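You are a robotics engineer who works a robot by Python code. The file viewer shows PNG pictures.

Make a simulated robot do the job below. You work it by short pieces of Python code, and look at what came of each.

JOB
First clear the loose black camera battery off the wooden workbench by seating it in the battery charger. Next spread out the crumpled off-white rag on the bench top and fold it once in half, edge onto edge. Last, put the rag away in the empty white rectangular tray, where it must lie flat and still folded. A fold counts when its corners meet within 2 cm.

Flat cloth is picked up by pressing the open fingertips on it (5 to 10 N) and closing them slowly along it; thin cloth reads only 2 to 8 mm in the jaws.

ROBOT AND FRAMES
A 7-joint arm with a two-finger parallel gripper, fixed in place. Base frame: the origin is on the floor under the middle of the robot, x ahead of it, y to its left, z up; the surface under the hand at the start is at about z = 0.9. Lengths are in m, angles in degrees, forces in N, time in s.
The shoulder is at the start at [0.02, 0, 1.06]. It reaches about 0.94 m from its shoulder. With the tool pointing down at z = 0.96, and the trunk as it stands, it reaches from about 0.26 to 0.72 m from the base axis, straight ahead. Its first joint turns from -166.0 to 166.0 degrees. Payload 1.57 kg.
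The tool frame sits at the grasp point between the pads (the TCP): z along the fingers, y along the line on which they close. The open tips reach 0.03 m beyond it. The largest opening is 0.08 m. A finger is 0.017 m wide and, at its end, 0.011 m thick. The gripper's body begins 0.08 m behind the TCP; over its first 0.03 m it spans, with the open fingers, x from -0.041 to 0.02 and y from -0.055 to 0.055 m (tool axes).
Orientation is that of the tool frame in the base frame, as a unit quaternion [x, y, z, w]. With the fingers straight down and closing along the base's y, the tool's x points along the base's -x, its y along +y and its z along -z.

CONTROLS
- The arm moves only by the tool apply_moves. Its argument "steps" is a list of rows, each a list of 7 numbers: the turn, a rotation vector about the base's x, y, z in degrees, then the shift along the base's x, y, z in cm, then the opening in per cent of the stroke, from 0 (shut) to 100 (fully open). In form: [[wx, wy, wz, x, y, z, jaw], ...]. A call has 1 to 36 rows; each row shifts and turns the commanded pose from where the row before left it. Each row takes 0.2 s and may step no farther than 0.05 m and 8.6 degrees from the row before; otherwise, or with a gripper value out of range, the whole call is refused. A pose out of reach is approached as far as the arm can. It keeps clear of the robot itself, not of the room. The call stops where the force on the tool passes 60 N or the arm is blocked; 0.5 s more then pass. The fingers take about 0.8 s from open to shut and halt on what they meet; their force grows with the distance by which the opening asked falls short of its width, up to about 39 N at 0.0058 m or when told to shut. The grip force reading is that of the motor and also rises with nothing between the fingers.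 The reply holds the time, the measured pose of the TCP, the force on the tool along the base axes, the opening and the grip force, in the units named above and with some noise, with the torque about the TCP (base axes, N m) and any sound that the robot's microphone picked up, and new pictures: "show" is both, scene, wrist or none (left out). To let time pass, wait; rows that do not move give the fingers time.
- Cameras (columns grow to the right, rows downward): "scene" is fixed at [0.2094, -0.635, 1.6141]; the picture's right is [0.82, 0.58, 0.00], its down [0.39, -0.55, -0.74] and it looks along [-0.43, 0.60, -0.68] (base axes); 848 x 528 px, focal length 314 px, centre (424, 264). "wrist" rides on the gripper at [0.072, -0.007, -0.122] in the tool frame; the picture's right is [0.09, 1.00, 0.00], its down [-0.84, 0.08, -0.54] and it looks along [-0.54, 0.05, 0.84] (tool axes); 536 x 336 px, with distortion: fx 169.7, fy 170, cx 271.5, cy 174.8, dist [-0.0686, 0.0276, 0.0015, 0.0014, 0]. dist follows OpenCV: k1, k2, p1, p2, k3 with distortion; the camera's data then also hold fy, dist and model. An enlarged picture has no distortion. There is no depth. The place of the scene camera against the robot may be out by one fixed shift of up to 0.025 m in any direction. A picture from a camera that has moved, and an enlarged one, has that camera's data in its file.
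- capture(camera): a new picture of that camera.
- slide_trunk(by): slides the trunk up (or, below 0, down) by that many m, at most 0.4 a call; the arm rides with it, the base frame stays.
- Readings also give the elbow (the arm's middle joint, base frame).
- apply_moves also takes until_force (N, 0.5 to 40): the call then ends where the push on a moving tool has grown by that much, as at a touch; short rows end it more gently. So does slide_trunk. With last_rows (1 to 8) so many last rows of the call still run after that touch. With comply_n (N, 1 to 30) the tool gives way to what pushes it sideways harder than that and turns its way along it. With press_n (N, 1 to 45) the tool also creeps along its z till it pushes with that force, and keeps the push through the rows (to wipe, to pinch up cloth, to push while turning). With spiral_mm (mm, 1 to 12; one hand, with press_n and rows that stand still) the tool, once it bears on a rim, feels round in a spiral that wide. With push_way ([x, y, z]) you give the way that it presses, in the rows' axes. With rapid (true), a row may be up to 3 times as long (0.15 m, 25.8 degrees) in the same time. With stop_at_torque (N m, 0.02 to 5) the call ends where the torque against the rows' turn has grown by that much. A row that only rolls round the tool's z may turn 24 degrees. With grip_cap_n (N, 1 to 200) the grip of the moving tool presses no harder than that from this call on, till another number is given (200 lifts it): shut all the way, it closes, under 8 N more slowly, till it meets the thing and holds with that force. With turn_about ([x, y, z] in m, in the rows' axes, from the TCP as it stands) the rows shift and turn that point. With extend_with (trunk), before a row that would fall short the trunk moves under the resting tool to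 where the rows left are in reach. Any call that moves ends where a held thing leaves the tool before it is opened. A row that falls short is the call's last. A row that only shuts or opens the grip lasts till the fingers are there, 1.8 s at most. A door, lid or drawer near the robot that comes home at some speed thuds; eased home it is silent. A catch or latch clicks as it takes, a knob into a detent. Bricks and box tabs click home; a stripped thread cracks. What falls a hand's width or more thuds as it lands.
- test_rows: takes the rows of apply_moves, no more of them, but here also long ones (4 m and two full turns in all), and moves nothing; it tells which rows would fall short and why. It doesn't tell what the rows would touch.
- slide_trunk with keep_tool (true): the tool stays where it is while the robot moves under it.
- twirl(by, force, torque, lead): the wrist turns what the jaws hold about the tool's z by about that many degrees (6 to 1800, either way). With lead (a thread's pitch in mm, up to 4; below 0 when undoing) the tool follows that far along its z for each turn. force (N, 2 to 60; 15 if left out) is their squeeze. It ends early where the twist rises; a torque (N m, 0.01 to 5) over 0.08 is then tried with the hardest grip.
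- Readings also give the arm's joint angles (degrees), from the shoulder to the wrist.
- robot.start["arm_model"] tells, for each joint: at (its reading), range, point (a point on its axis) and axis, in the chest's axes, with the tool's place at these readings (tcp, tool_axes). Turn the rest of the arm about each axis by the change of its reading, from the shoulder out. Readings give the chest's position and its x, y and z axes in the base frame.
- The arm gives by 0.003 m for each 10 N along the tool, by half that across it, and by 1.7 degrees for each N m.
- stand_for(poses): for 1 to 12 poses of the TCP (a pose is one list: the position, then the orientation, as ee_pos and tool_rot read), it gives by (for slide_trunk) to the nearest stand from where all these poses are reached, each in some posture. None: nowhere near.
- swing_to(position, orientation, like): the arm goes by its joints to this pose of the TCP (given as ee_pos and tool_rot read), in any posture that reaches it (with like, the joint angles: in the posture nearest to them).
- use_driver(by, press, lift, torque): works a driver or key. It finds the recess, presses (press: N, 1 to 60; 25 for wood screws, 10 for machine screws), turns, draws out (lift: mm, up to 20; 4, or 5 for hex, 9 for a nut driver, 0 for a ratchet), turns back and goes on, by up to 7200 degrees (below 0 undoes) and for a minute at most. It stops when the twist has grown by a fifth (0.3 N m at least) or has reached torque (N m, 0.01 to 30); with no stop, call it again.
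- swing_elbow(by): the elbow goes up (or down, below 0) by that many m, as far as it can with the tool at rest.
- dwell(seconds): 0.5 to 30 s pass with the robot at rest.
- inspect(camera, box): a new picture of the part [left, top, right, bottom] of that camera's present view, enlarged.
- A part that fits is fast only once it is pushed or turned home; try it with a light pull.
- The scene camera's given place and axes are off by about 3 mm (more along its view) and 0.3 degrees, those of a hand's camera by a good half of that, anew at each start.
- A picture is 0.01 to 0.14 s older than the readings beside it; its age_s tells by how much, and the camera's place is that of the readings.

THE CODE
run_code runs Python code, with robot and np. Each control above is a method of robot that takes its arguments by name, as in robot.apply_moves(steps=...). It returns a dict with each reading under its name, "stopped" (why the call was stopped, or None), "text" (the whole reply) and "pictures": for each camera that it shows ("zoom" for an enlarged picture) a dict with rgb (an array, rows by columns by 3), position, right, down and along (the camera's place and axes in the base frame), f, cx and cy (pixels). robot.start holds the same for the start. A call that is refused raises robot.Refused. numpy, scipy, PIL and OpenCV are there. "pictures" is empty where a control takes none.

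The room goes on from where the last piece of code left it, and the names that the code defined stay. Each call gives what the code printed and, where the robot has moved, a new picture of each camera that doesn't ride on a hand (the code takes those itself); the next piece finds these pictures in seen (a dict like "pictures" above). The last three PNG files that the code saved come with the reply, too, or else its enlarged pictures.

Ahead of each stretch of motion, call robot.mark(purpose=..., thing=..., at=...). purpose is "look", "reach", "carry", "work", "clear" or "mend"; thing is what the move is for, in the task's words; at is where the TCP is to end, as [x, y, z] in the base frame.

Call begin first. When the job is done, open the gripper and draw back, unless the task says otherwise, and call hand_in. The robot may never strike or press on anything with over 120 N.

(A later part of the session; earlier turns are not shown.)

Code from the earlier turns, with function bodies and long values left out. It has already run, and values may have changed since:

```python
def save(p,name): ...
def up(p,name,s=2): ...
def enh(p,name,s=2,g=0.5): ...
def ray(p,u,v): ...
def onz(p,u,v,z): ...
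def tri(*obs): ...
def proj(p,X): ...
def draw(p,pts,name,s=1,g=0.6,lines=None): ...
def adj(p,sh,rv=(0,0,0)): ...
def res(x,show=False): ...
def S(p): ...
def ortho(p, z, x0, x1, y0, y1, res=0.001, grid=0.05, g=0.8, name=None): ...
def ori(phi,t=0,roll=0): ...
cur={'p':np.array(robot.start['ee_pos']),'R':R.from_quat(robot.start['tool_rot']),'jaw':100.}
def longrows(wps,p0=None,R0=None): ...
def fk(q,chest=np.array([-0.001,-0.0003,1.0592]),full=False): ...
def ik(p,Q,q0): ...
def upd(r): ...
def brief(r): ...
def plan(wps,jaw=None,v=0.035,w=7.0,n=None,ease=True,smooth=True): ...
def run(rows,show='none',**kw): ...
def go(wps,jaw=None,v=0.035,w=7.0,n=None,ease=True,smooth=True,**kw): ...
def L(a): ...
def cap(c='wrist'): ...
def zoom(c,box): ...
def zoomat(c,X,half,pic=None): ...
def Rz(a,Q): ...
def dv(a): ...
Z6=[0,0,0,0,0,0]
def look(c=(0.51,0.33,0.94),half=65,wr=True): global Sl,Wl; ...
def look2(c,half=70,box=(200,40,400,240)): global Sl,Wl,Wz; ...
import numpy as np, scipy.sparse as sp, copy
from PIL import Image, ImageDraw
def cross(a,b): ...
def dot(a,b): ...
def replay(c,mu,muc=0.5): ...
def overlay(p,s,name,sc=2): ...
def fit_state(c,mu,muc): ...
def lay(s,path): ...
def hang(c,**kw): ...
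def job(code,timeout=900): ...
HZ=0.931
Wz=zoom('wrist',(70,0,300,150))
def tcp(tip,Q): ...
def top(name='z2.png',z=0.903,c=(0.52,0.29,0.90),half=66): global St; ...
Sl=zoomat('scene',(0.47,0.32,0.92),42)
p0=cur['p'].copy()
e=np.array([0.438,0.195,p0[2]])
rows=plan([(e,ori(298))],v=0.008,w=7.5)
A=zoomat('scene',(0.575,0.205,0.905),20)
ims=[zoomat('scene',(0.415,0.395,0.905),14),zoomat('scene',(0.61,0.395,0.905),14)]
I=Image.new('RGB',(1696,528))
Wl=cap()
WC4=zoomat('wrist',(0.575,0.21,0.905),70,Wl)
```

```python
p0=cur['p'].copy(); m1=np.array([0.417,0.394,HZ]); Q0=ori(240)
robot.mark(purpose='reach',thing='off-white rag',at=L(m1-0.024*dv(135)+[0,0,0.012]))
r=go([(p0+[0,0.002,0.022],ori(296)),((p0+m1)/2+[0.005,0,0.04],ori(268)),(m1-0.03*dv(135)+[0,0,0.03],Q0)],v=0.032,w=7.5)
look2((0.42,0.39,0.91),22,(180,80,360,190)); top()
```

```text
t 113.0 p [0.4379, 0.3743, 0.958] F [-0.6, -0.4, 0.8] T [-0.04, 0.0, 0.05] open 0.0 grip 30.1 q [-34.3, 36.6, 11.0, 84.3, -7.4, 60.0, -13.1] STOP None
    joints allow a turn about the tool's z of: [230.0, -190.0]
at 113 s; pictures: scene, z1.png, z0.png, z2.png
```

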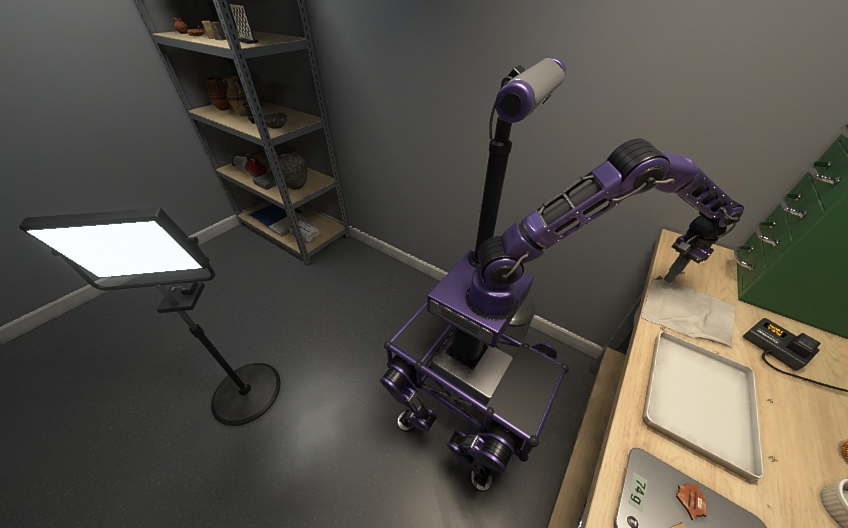

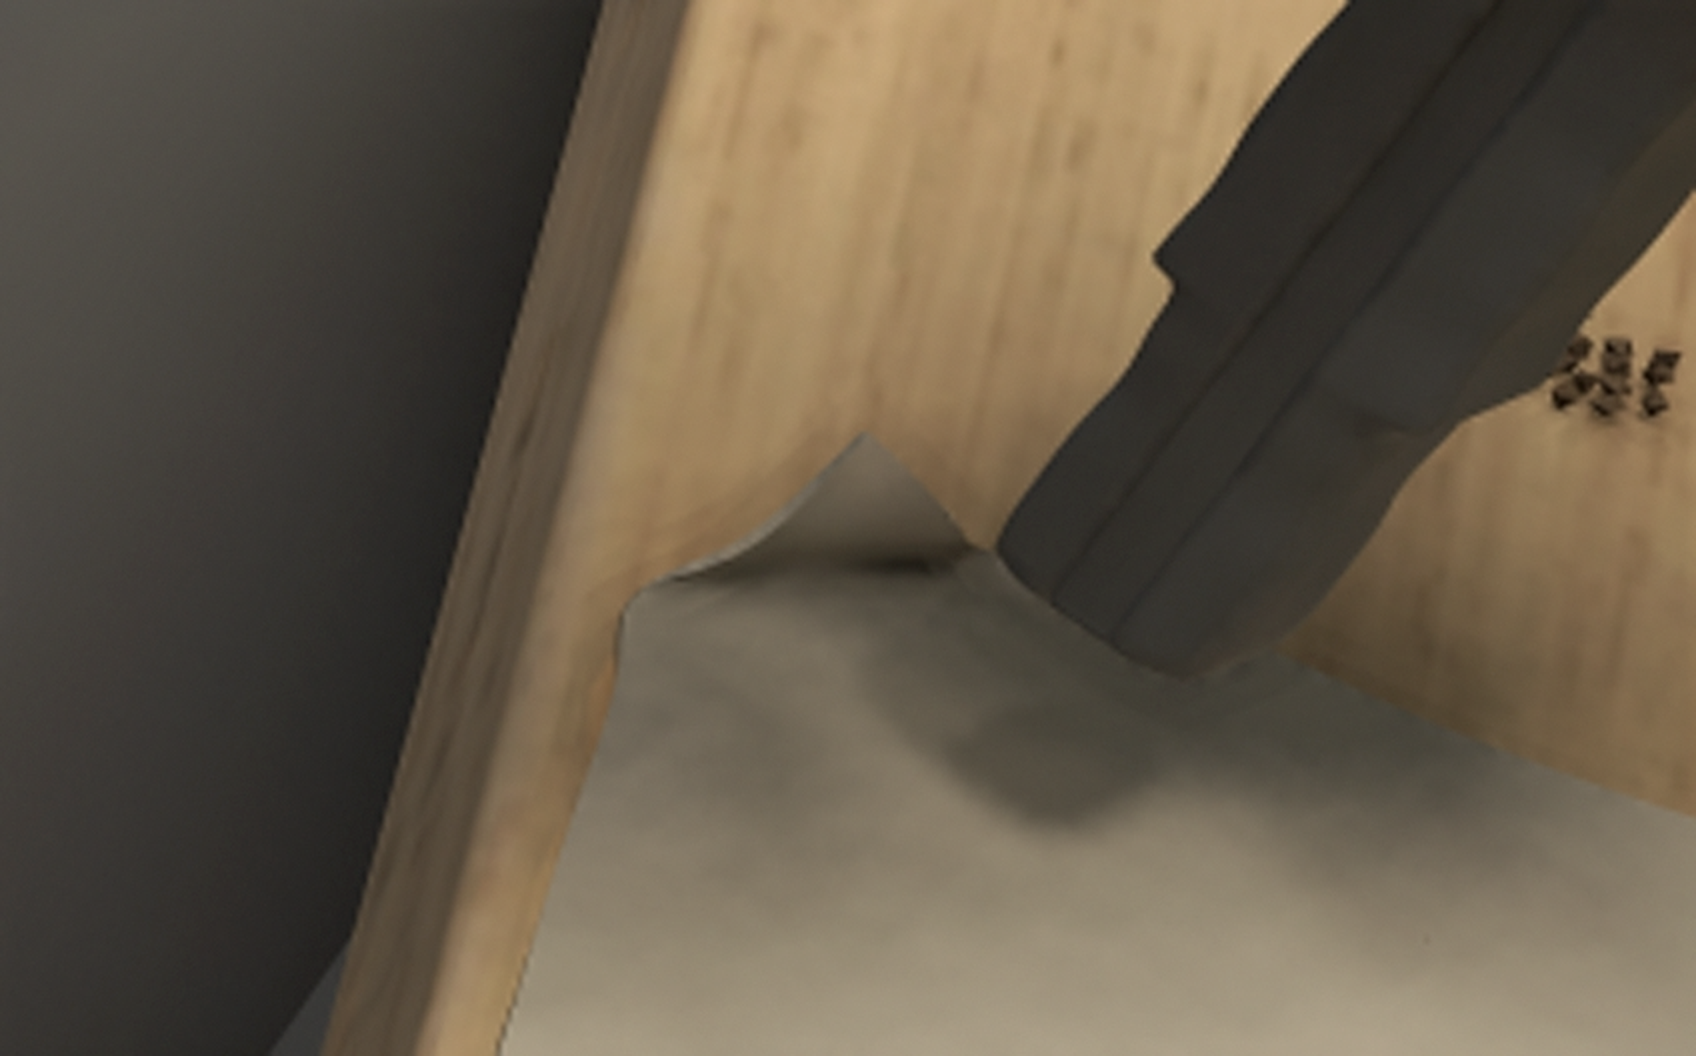

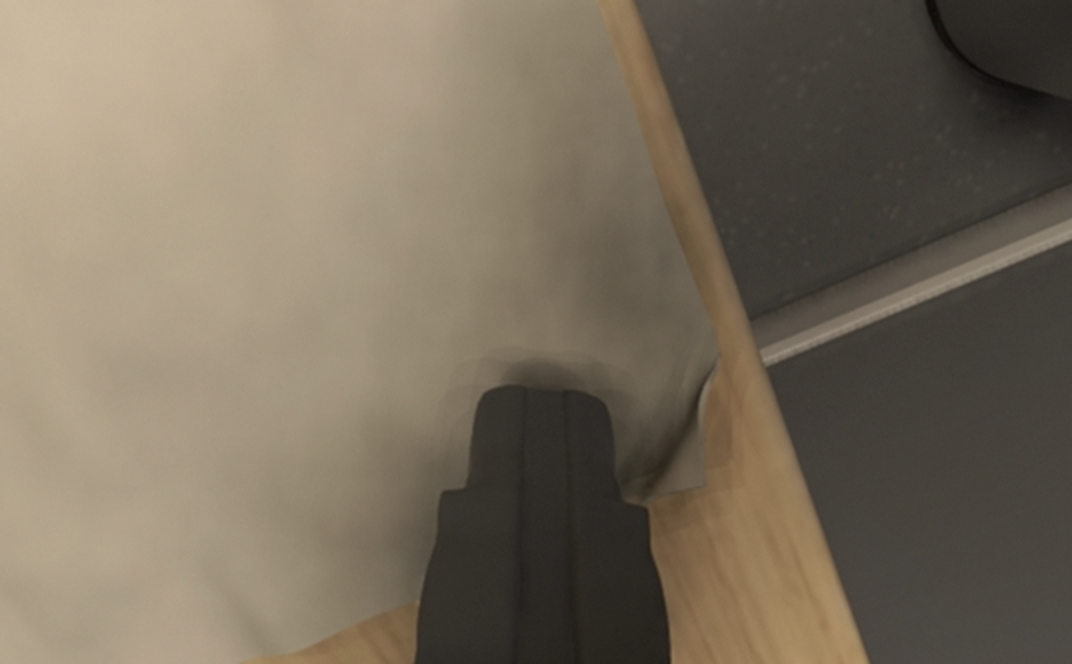

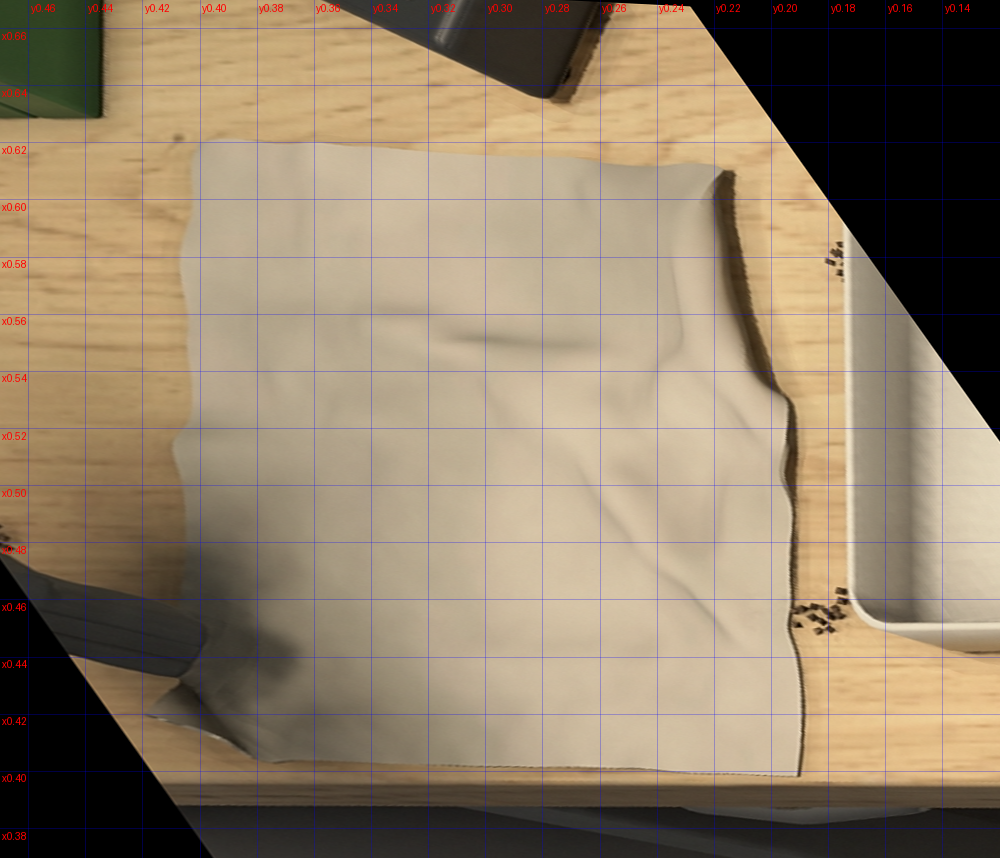

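```python
print(tri((Wz,706/2,487/2),(Sl,866/2,433/2)))
e=np.array([0.412,0.3985,HZ+0.004])
robot.mark(purpose='work',thing='off-white rag',at=L(e-[0,0,0.004]))
r=go([(m1-0.014*dv(135)+[0,0,0.012],Q0),(e,Q0)],v=0.012)
r=run([[0,0,0,0,0,-0.15,0]]*2+[Z6+[0]]*8,press_n=10)
look2((0.42,0.39,0.91),22,(180,80,360,190))
```

```text
(array([0.4164, 0.3976, 0.9179]), [array([-0.0004,  0.0001,  0.    ]), array([ 0.0004, -0.0001, -0.    ])])
t 114.4 p [0.411, 0.3974, 0.9363] F [0.1, -0.2, -0.2] T [0.05, 0.0, -0.01] open 0.0 grip 30.6 q [-37.8, 37.9, 11.1, 86.3, -7.9, 56.8, -9.1] STOP None
    joints allow a turn about the tool's z of: [220.0, -190.0]
t 116.6 p [0.4113, 0.3961, 0.9323] F [-1.4, -2.1, 9.8] T [-0.09, 0.02, -0.01] open 0.0 grip 30.1 q [-37.9, 38.1, 11.0, 86.7, -8.1, 55.8, -8.9] STOP None
    mean force: [-1.46, -1.72, 10.6]
    joints allow a turn about the tool's z of: [220.0, -190.0]
at 117 s; pictures: scene, z1.png, z0.png
```

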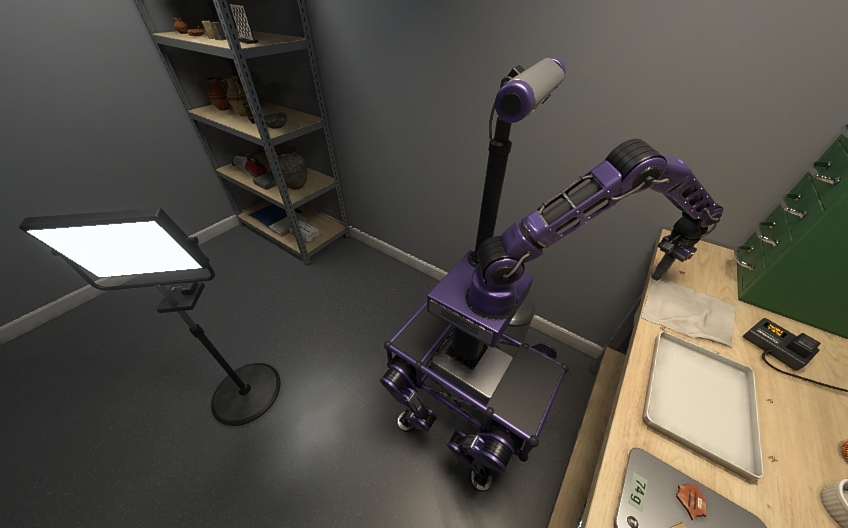

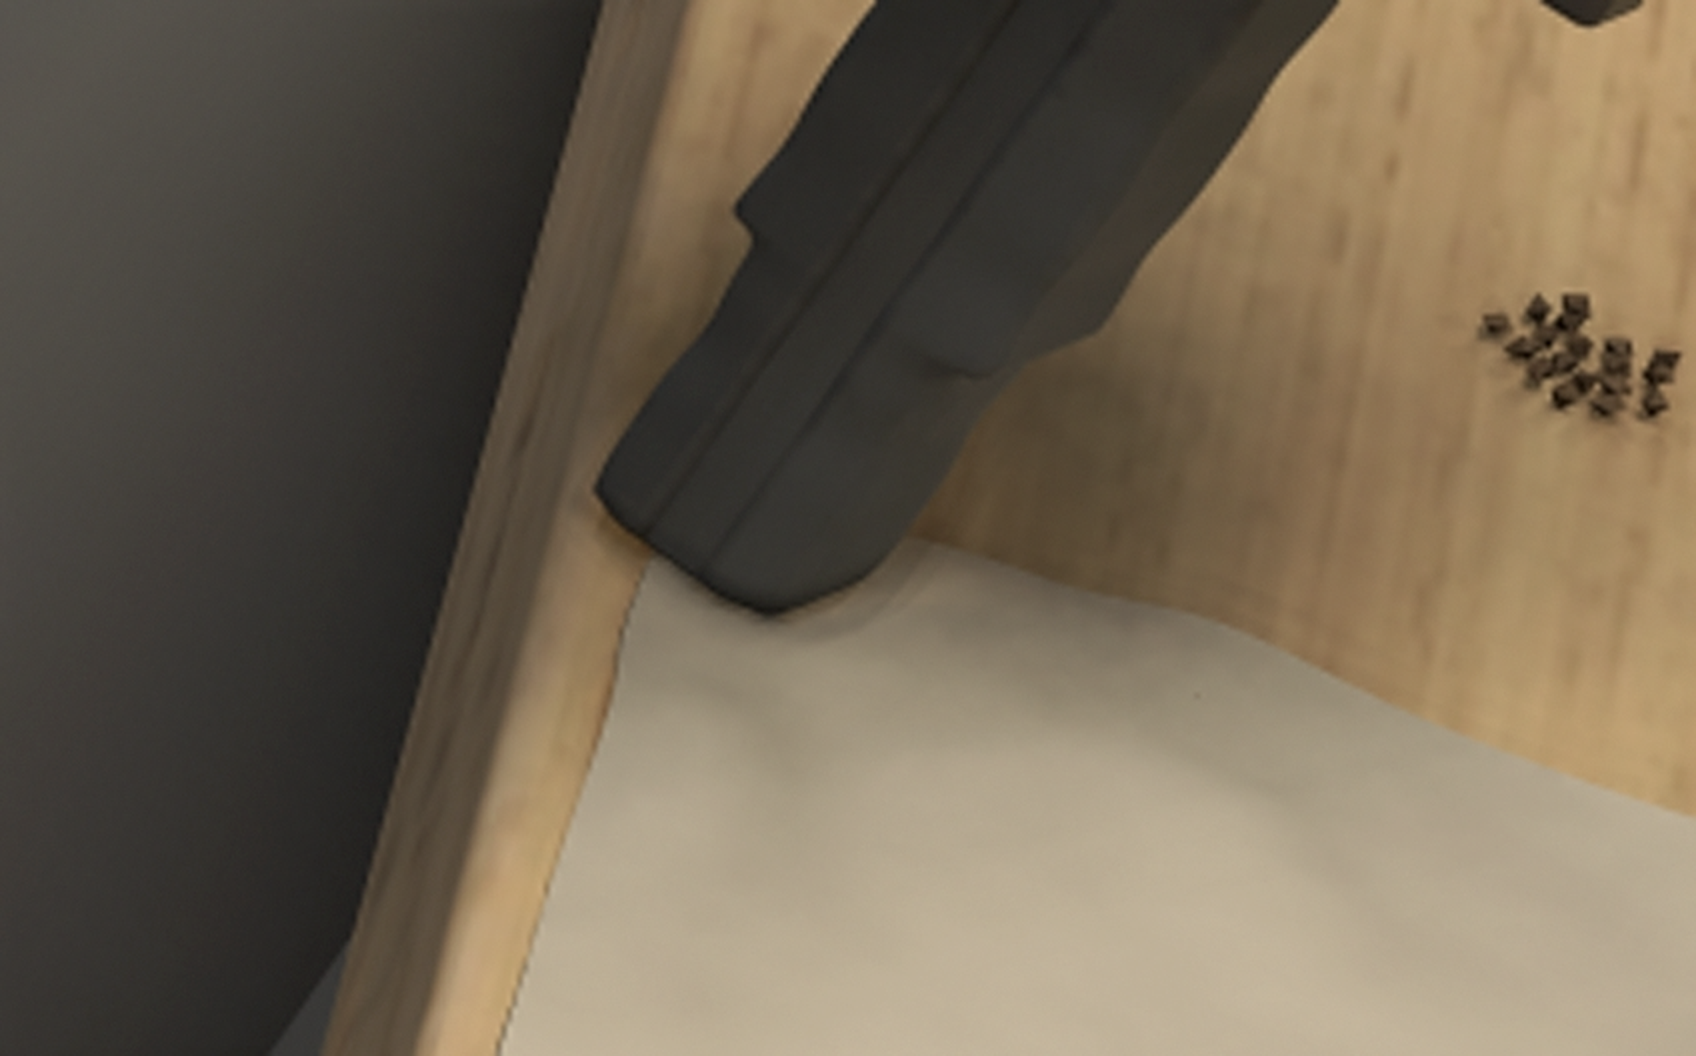

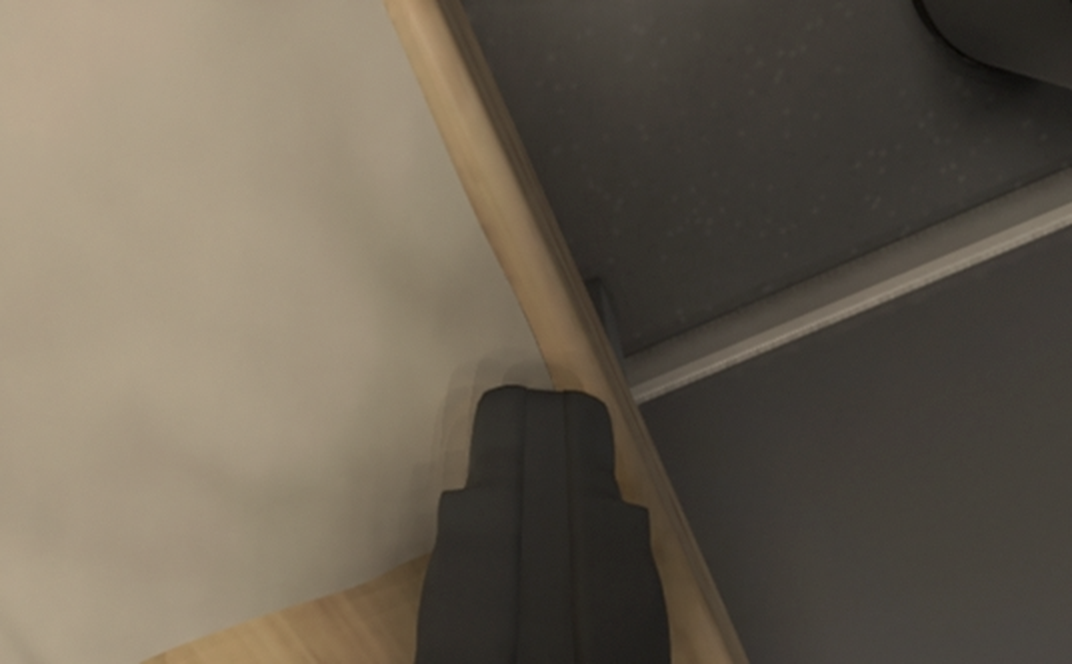

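```python
open('simlib.py','a').write(r'''
def flat(c,mu,muc,N=16,L=0.217):
    s=Cloth(N=N,L=L,c=c,mu=mu,muc=muc);s.x=np.c_[0.43+s.uv[:,0],0.19+s.uv[:,1],np.zeros(N*N)];s.cor=[s.I[0,-1],s.I[0,0],s.I[-1,-1],s.I[-1,0]];return s
def ry(a): return R.from_euler('y',a,degrees=True)
def fold(s,H,tilt,T,shape=1.0,over=0.0,snap=None):
    I=s.I;N=s.N;k=N//2;bite=0.022;x1=0.43+s.L-bite;x0=0.43+bite-over;yc=0.19+s.L/2
    s.grab([I[-1,k-1],I[-1,k],I[-2,k-1],I[-2,k]],[x1,yc,0],ry(0));s.move([x1,yc,0.002],ry(-90),0.25);n=14
    for i in range(1,n+1):
        a=np.pi*i/n;u=(1-np.cos(a))/2
        s.move([x1+(x0-x1)*u,yc,0.002+0.006*u+H*np.sin(a)**shape if i<n else 0.008],ry(-90-tilt*min(1,u*1.2)),T/n,False)
        if snap is not None and i in (5,7,9,11,12): snap.append(s.copy())
    s.step(0.1);s.move([x0,yc,0.008],ry(-175),0.2);s.pin=None;s.step(0.35);return s
def err(s):
    c=s.x[s.cor];return (c[2]-c[0]),(c[3]-c[1])
''')
job(r'''
cases=[(0.03,45,2.,0.6,0),(0.05,45,2.,0.7,0),(0.07,45,2.,1,0),(0.087,45,2.,1,0),(0.087,0,2.,1,0),(0.087,45,1.0,1,0)]
mats=[(0.012,0.8,0.6),(0.016,0.7,0.7),(0.010,0.9,0.8)]
def ev(a):
    s=fold(flat(*a[0]),*a[1]);e=err(s);return render(s,size=280,txt='%s e%.0f %.0f'%(a[1],np.linalg.norm(e[0])*1e3,np.linalg.norm(e[1])*1e3))
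if __name__=='__main__':
  with Pool(2) as P: sheet(P.map(ev,[(m,c) for m in mats for c in cases]),'z0.png',6)
''')
Image.open('z0.png').save('z0.png')
```

```text
44
at 117 s; pictures: z0.png
```

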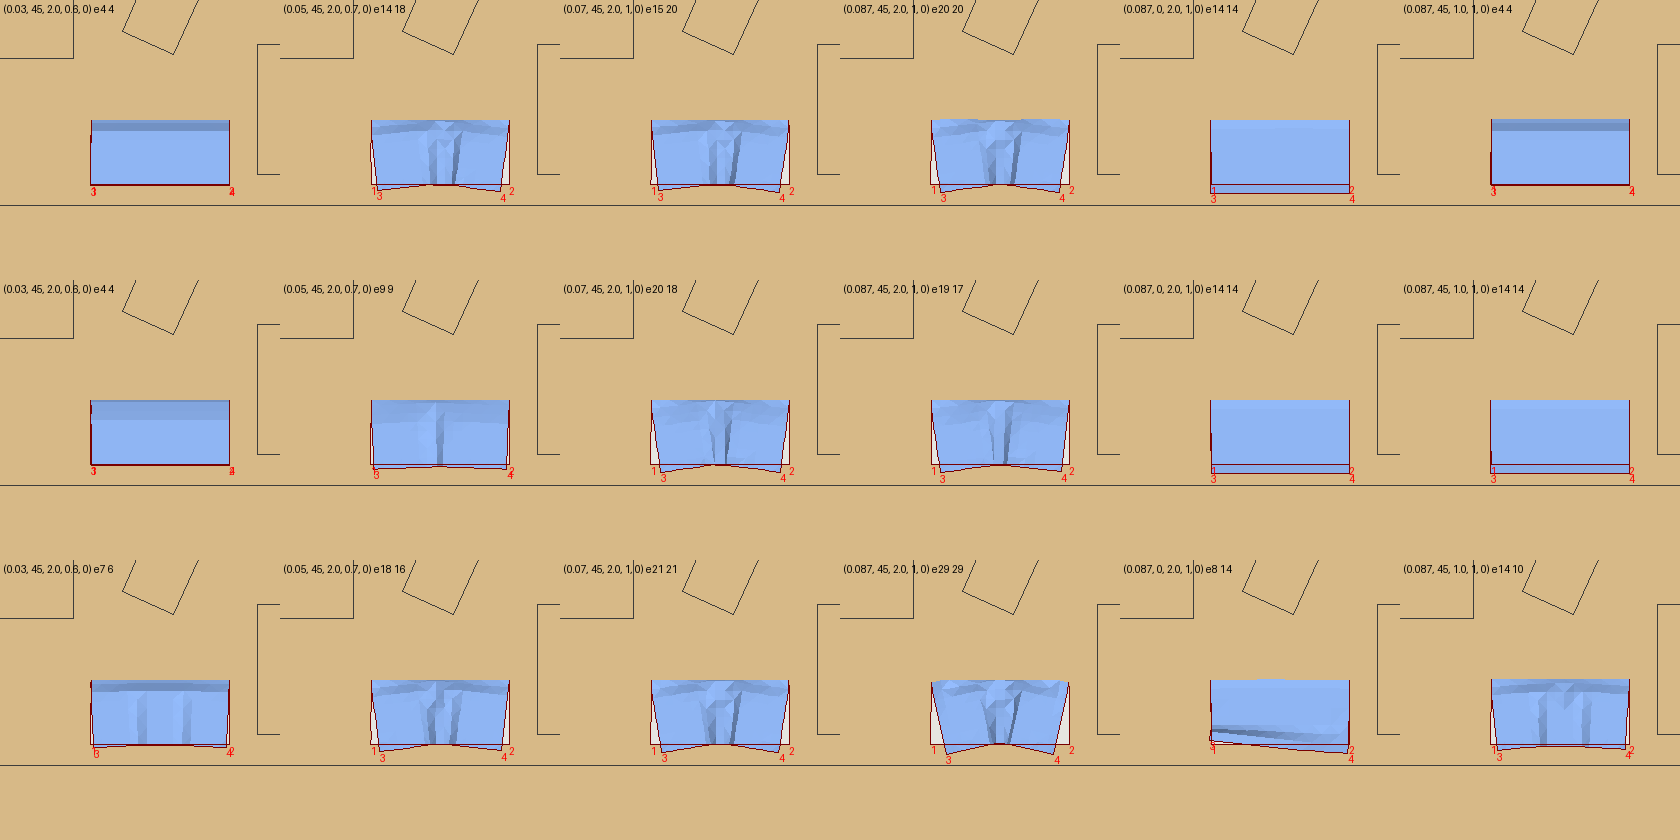

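```python
open('simlib.py','a').write(r'''
class PCloth(Cloth):
    def plast(s,c,ky):
        N=s.N;s.Bp=9.81*c**3/s.h**2;s.ky=ky*s.h**2
        d2=sp.diags([1.,-2.,1.],[0,1,2],shape=(N-2,N));E=sp.eye(N);d1=sp.diags([-1.,1.],[0,1],shape=(N-1,N))
        s.A=sp.vstack([sp.kron(d2,E),sp.kron(E,d2)]).tocsr();s.AT=s.A.T.tocsr();s.mid=np.r_[s.I[1:-1].ravel(),s.I[:,1:-1].ravel()];s.k0=np.zeros(len(s.mid))
    def contacts(s):
        Cloth.contacts(s)
        X=s.x.reshape(s.N,s.N,3);n=np.cross(np.gradient(X,axis=0),np.gradient(X,axis=1)).reshape(-1,3);n/=np.linalg.norm(n,axis=1)[:,None]+1e-12;n=n[s.mid]
        k=dot(s.A@s.x,n);s.k0=np.clip(s.k0,k-s.ky,k+s.ky);s.ext=s.AT@(n*(s.Bp*0.85*s.k0)[:,None])
def flat(c,mu,muc,ky=1e3,N=16,L=0.217):
    s=PCloth(N=N,L=L,c=c,mu=mu,muc=muc);s.plast(c,ky);s.x=np.c_[0.43+s.uv[:,0],0.19+s.uv[:,1],np.zeros(N*N)];s.cor=[s.I[0,-1],s.I[0,0],s.I[-1,-1],s.I[-1,0]];return s
''')
job(r'''
cases=[(0.02,0,2.,0.5,0),(0.03,0,2.,0.6,0),(0.03,35,2.,0.6,0),(0.045,0,2.,0.7,0),(0.06,0,2.,0.8,0),(0.075,0,1.6,1,0)]
mats=[(0.015,0.8,0.6,25),(0.02,0.6,0.7,15),(0.012,0.9,0.8,40),(0.016,0.5,0.9,50)]
def ev(a):
    s=fold(flat(*a[0]),*a[1]);e=err(s);return render(s,size=280,txt='%s e%.0f %.0f'%(a[1],np.linalg.norm(e[0])*1e3,np.linalg.norm(e[1])*1e3))
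if __name__=='__main__':
  with Pool(2) as P: sheet(P.map(ev,[(m,c) for m in mats for c in cases]),'z0.png',6)
''')
Image.open('z0.png').save('z0.png')
```

```text
69
at 117 s; pictures: z0.png
```

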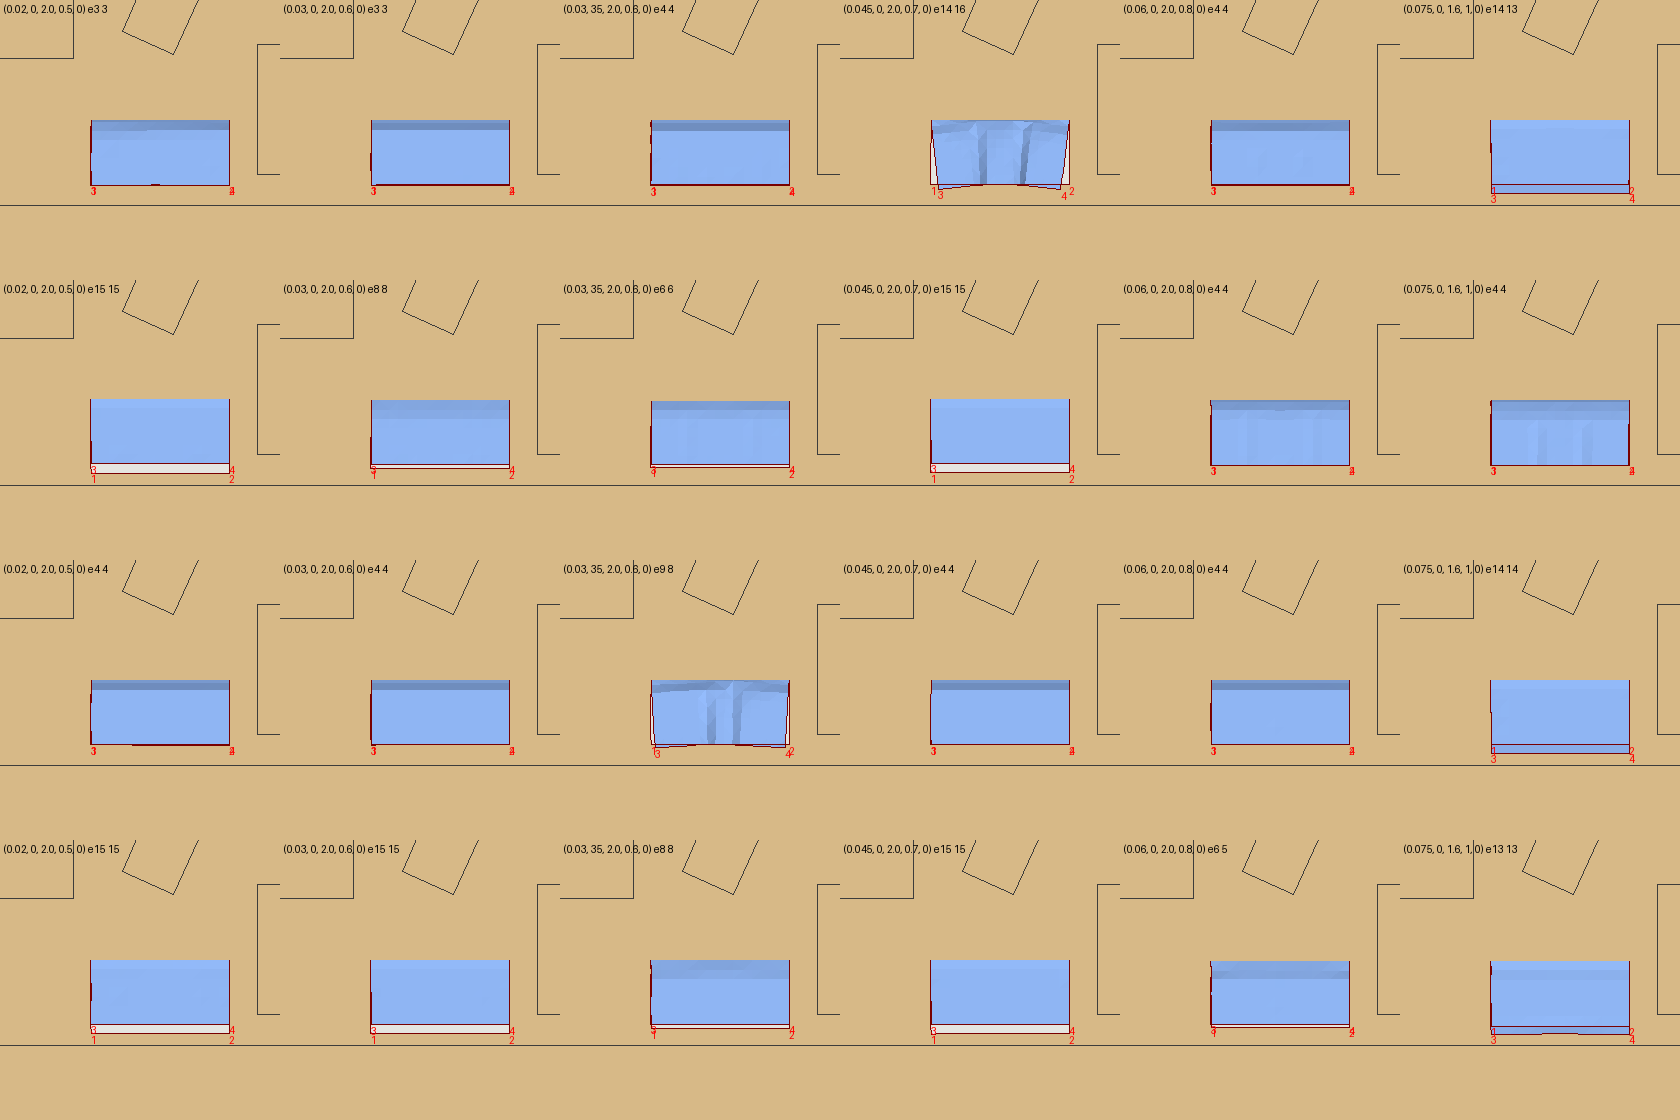

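```python
p0=cur['p'].copy(); g=np.array([0.598,0.233,HZ]); Rr=ori(266)
robot.mark(purpose='reach',thing='off-white rag',at=L(g))
r=go([(p0+[0,0,0.028],ori(240)),((p0+g)/2+[0,0,0.045],ori(253)),(g+[0,0,0.035],Rr)],v=0.035)
look2((0.58,0.22,0.91),22,(180,80,360,190)); top()
```

```text
t 119.1 p [0.5984, 0.2334, 0.9609] F [0.3, 0.7, -0.9] T [-0.02, 0.02, 0.01] open 0.0 grip 29.9 q [-14.0, 47.3, 14.8, 65.3, -11.5, 68.8, -57.5] STOP None
    joints allow a turn about the tool's z of: [260.0, -130.0]
at 119 s; pictures: scene, z1.png, z0.png, z2.png
```

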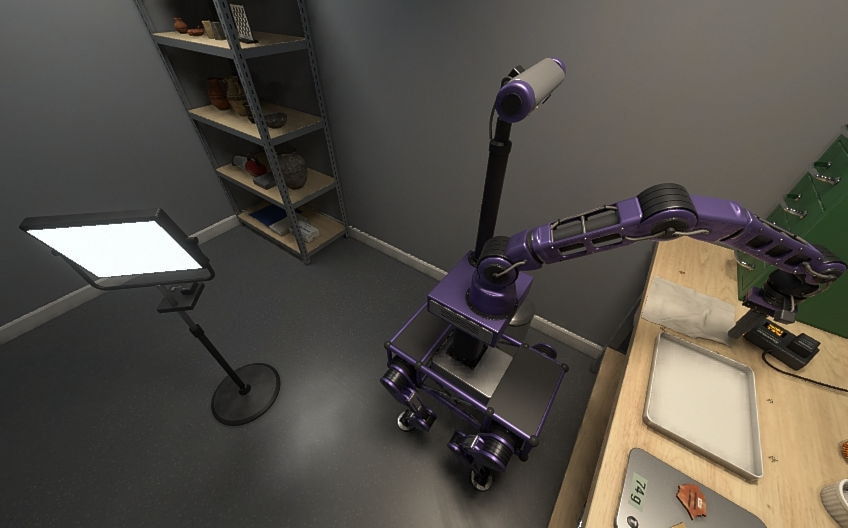

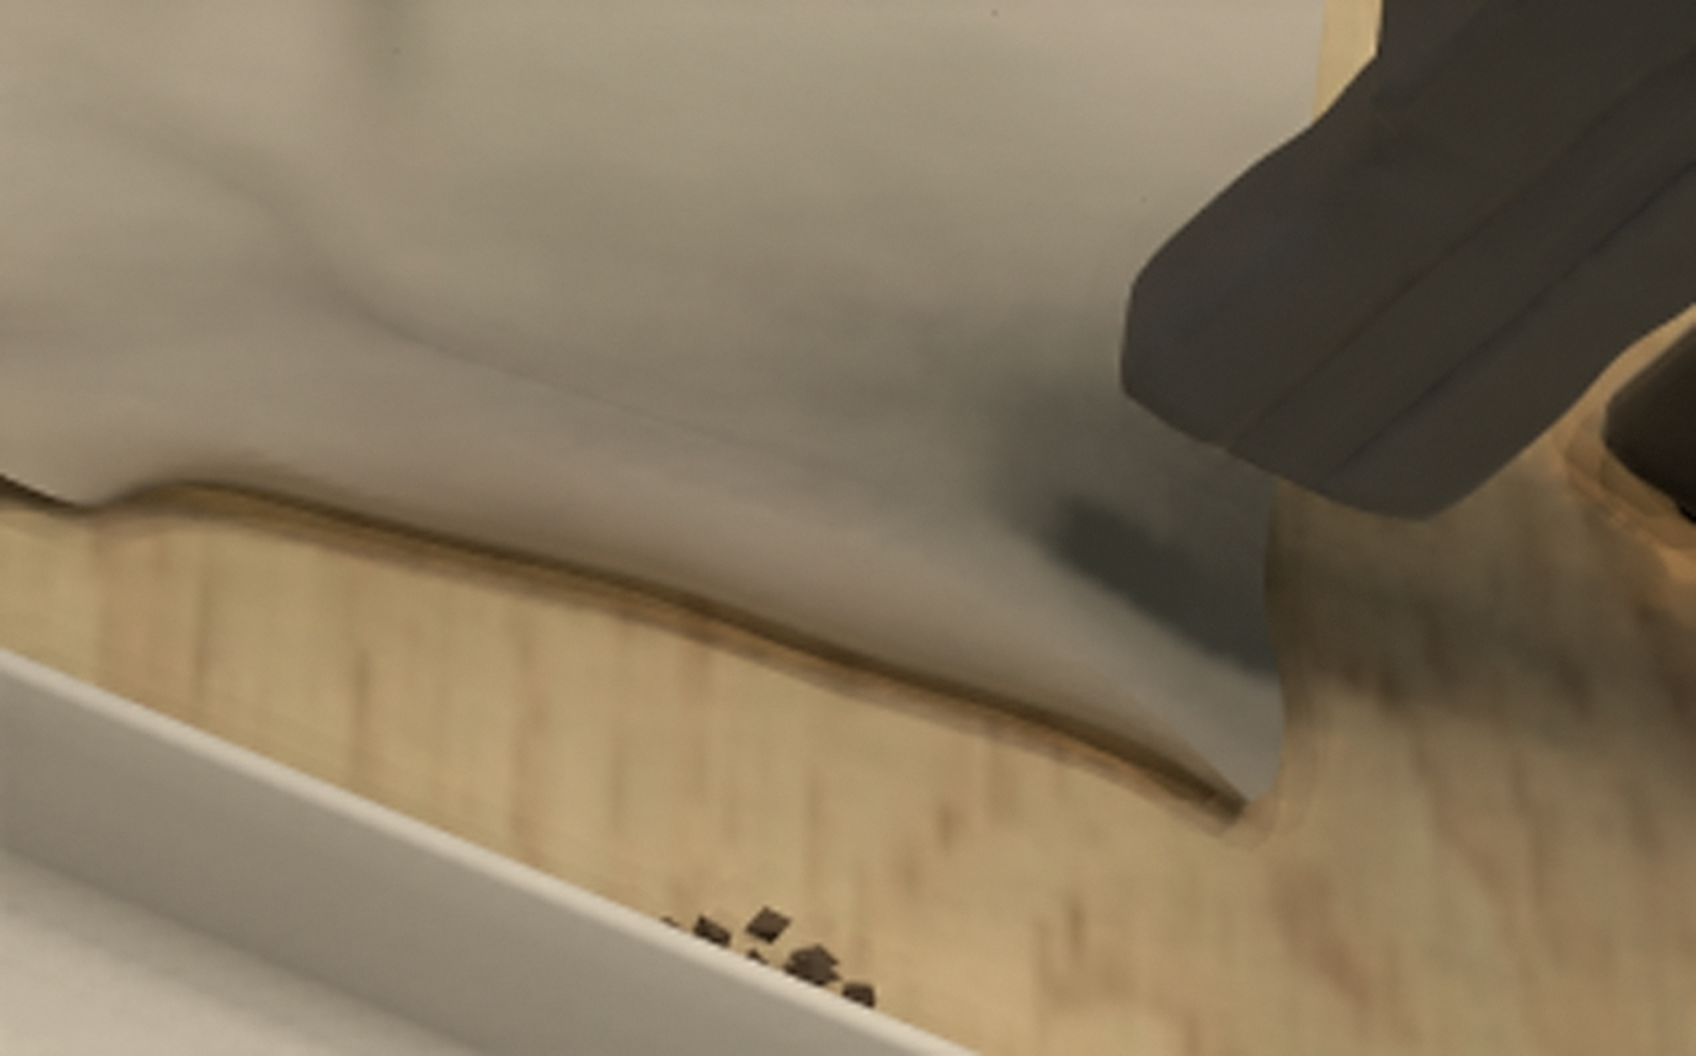

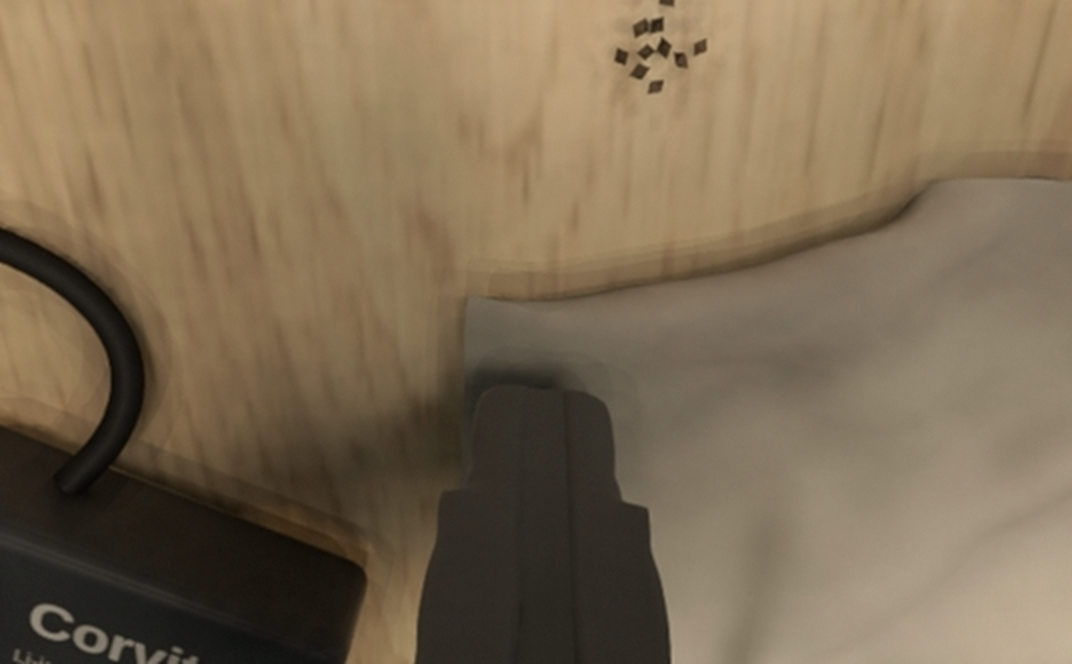

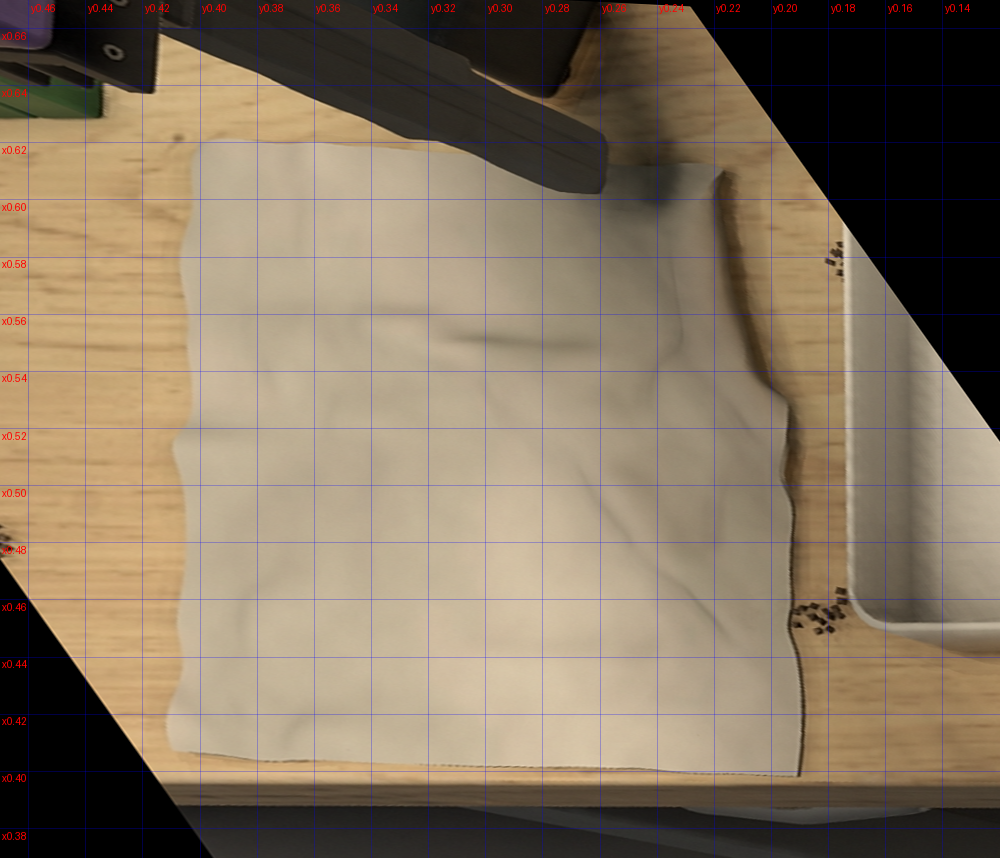

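```python
g=np.array([0.597,0.229,HZ]); Rr=ori(266)
robot.mark(purpose='work',thing='off-white rag',at=L(g+[0,0.03,0]))
r=go([(g+[0,0,0.006],Rr)],v=0.015)
r=run([[0,0,0,0,0,-0.2,0]]*5,until_force=3)
r=run([[0,0,0,0,y,0,0] for y in (0.3,0.5,0.5,0.5,0.5,0.4,0.3)],press_n=4)
look2((0.58,0.23,0.91),24,(160,50,380,190))
```

```text
t 120.0 p [0.5946, 0.2291, 0.9376] F [-0.1, -0.5, 0.0] T [-0.02, 0.01, -0.02] open 0.0 grip 30.1 q [-13.7, 47.9, 14.6, 68.1, -11.8, 65.5, -57.4] STOP None
    joints allow a turn about the tool's z of: [260.0, -130.0]
t 121.4 p [0.5964, 0.2295, 0.932] F [-0.6, -0.2, 1.8] T [-0.02, 0.0, -0.03] open 0.0 grip 30.2 q [-13.6, 48.3, 14.5, 68.2, -11.9, 64.9, -57.4] STOP stopped in row 4: the force on the tool changed by as much as was asked; the commanded pose now lies on the row's line, as far along as the tool got
    joints allow a turn about the tool's z of: [260.0, -130.0]
    stopped in row 4: the force on the tool changed by as much as was asked; the commanded pose now lies on the row's line, as far along as the tool got
t 123.2 p [0.5964, 0.2594, 0.9346] F [0.5, -2.1, 5.0] T [-0.03, 0.02, 0.0] open 0.0 grip 30.0 q [-16.7, 50.4, 14.4, 64.3, -12.3, 66.6, -55.0] STOP None
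    joints allow a turn about the tool's z of: [250.0, -130.0]
at 123 s; pictures: scene, z1.png, z0.png
```

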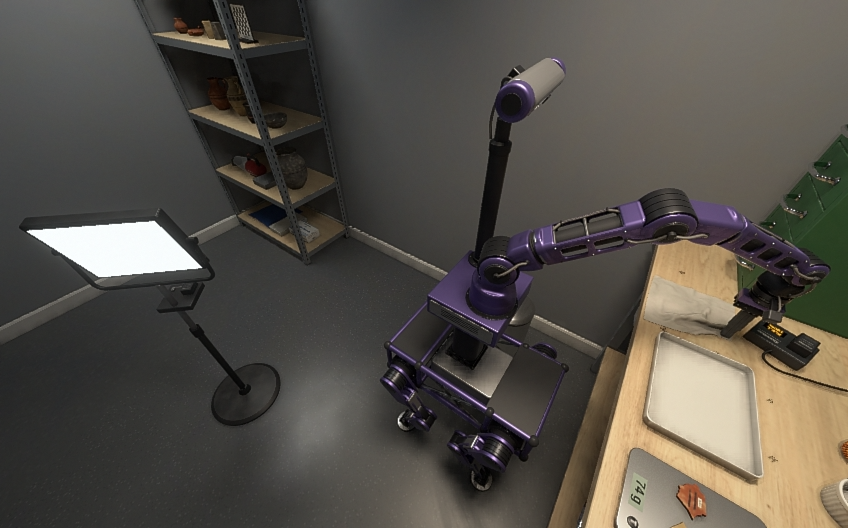

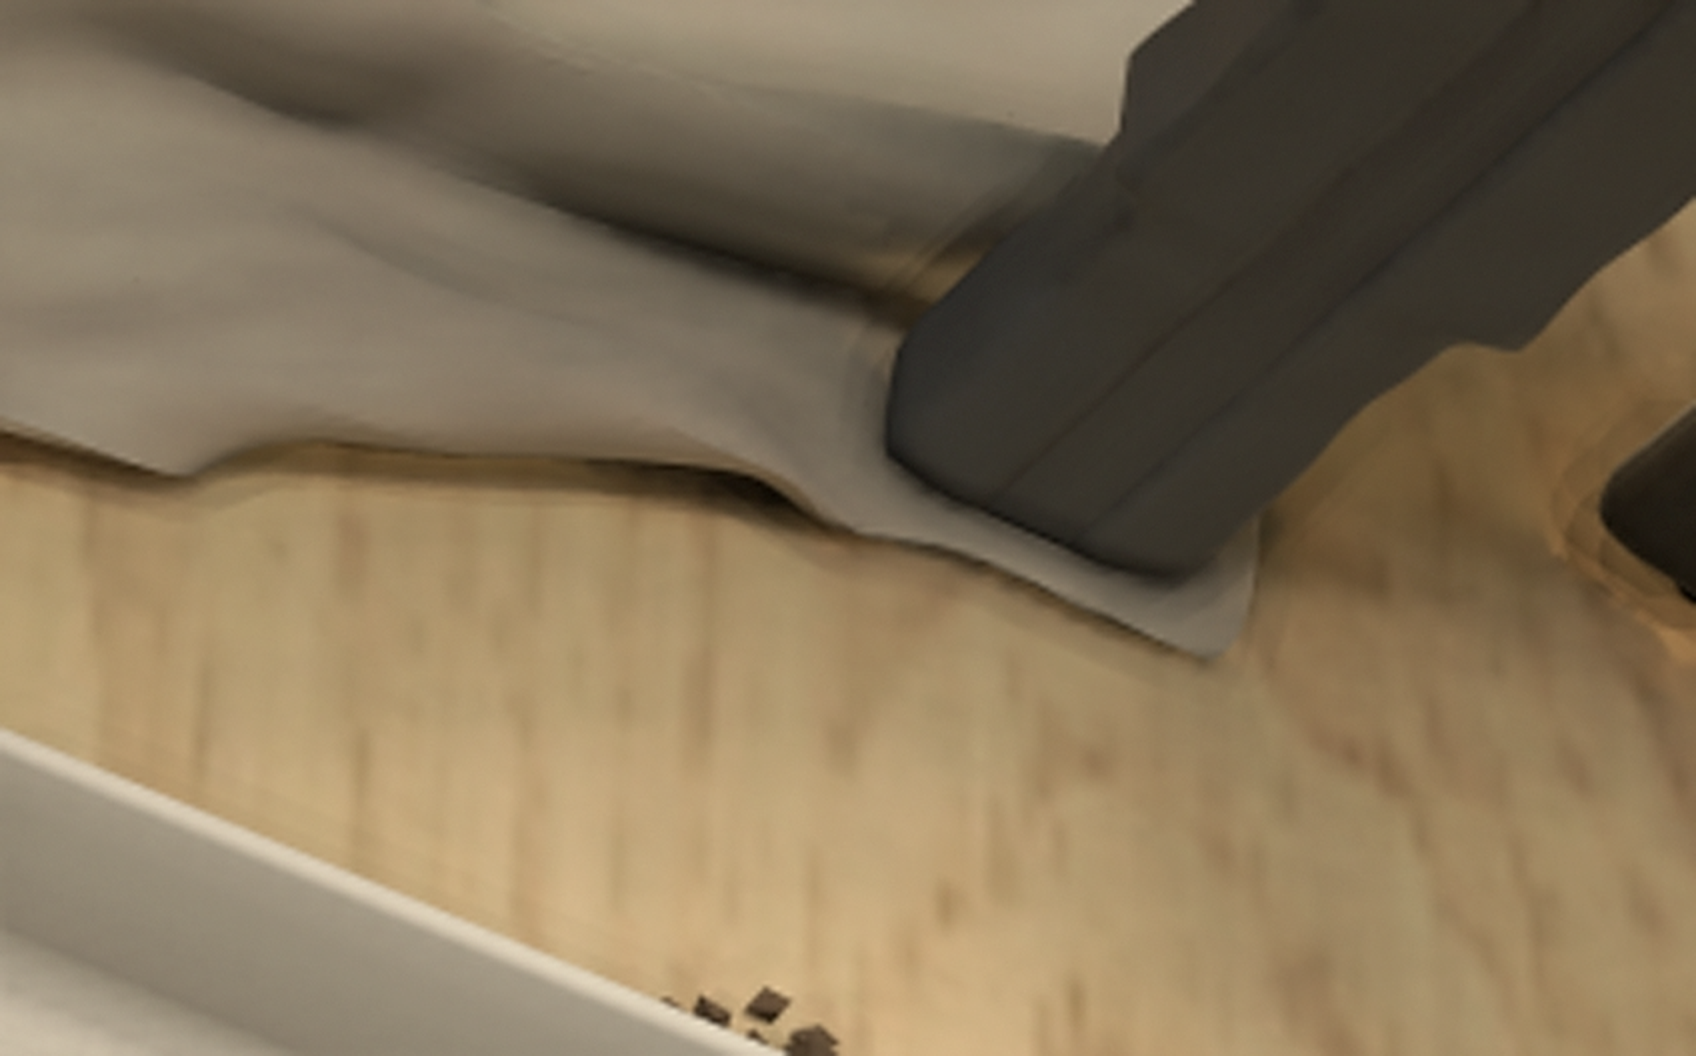

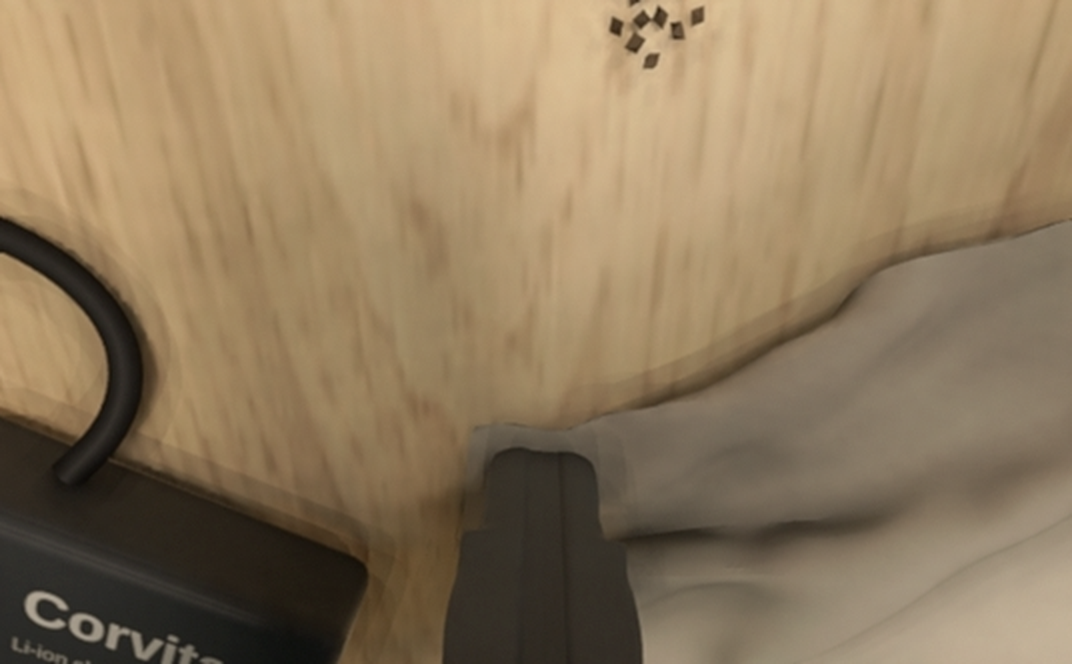

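```python
robot.mark(purpose='mend',thing='off-white rag',at=L(cur['p']+[0.002,-0.035,0]))
r=run([[0,0,0,0.03,-y,0,0] for y in (0.4,0.6,0.6,0.6,0.6,0.45,0.25)],press_n=3)
look2((0.58,0.23,0.91),24,(160,50,380,190)); top()
```

```text
t 125.1 p [0.5982, 0.2259, 0.9326] F [-0.2, 1.1, 3.5] T [0.0, 0.03, 0.02] open 0.0 grip 30.1 q [-13.3, 48.3, 14.5, 68.2, -12.0, 64.8, -57.8] STOP None
    joints allow a turn about the tool's z of: [260.0, -130.0]
at 125 s; pictures: scene, z1.png, z0.png, z2.png
```

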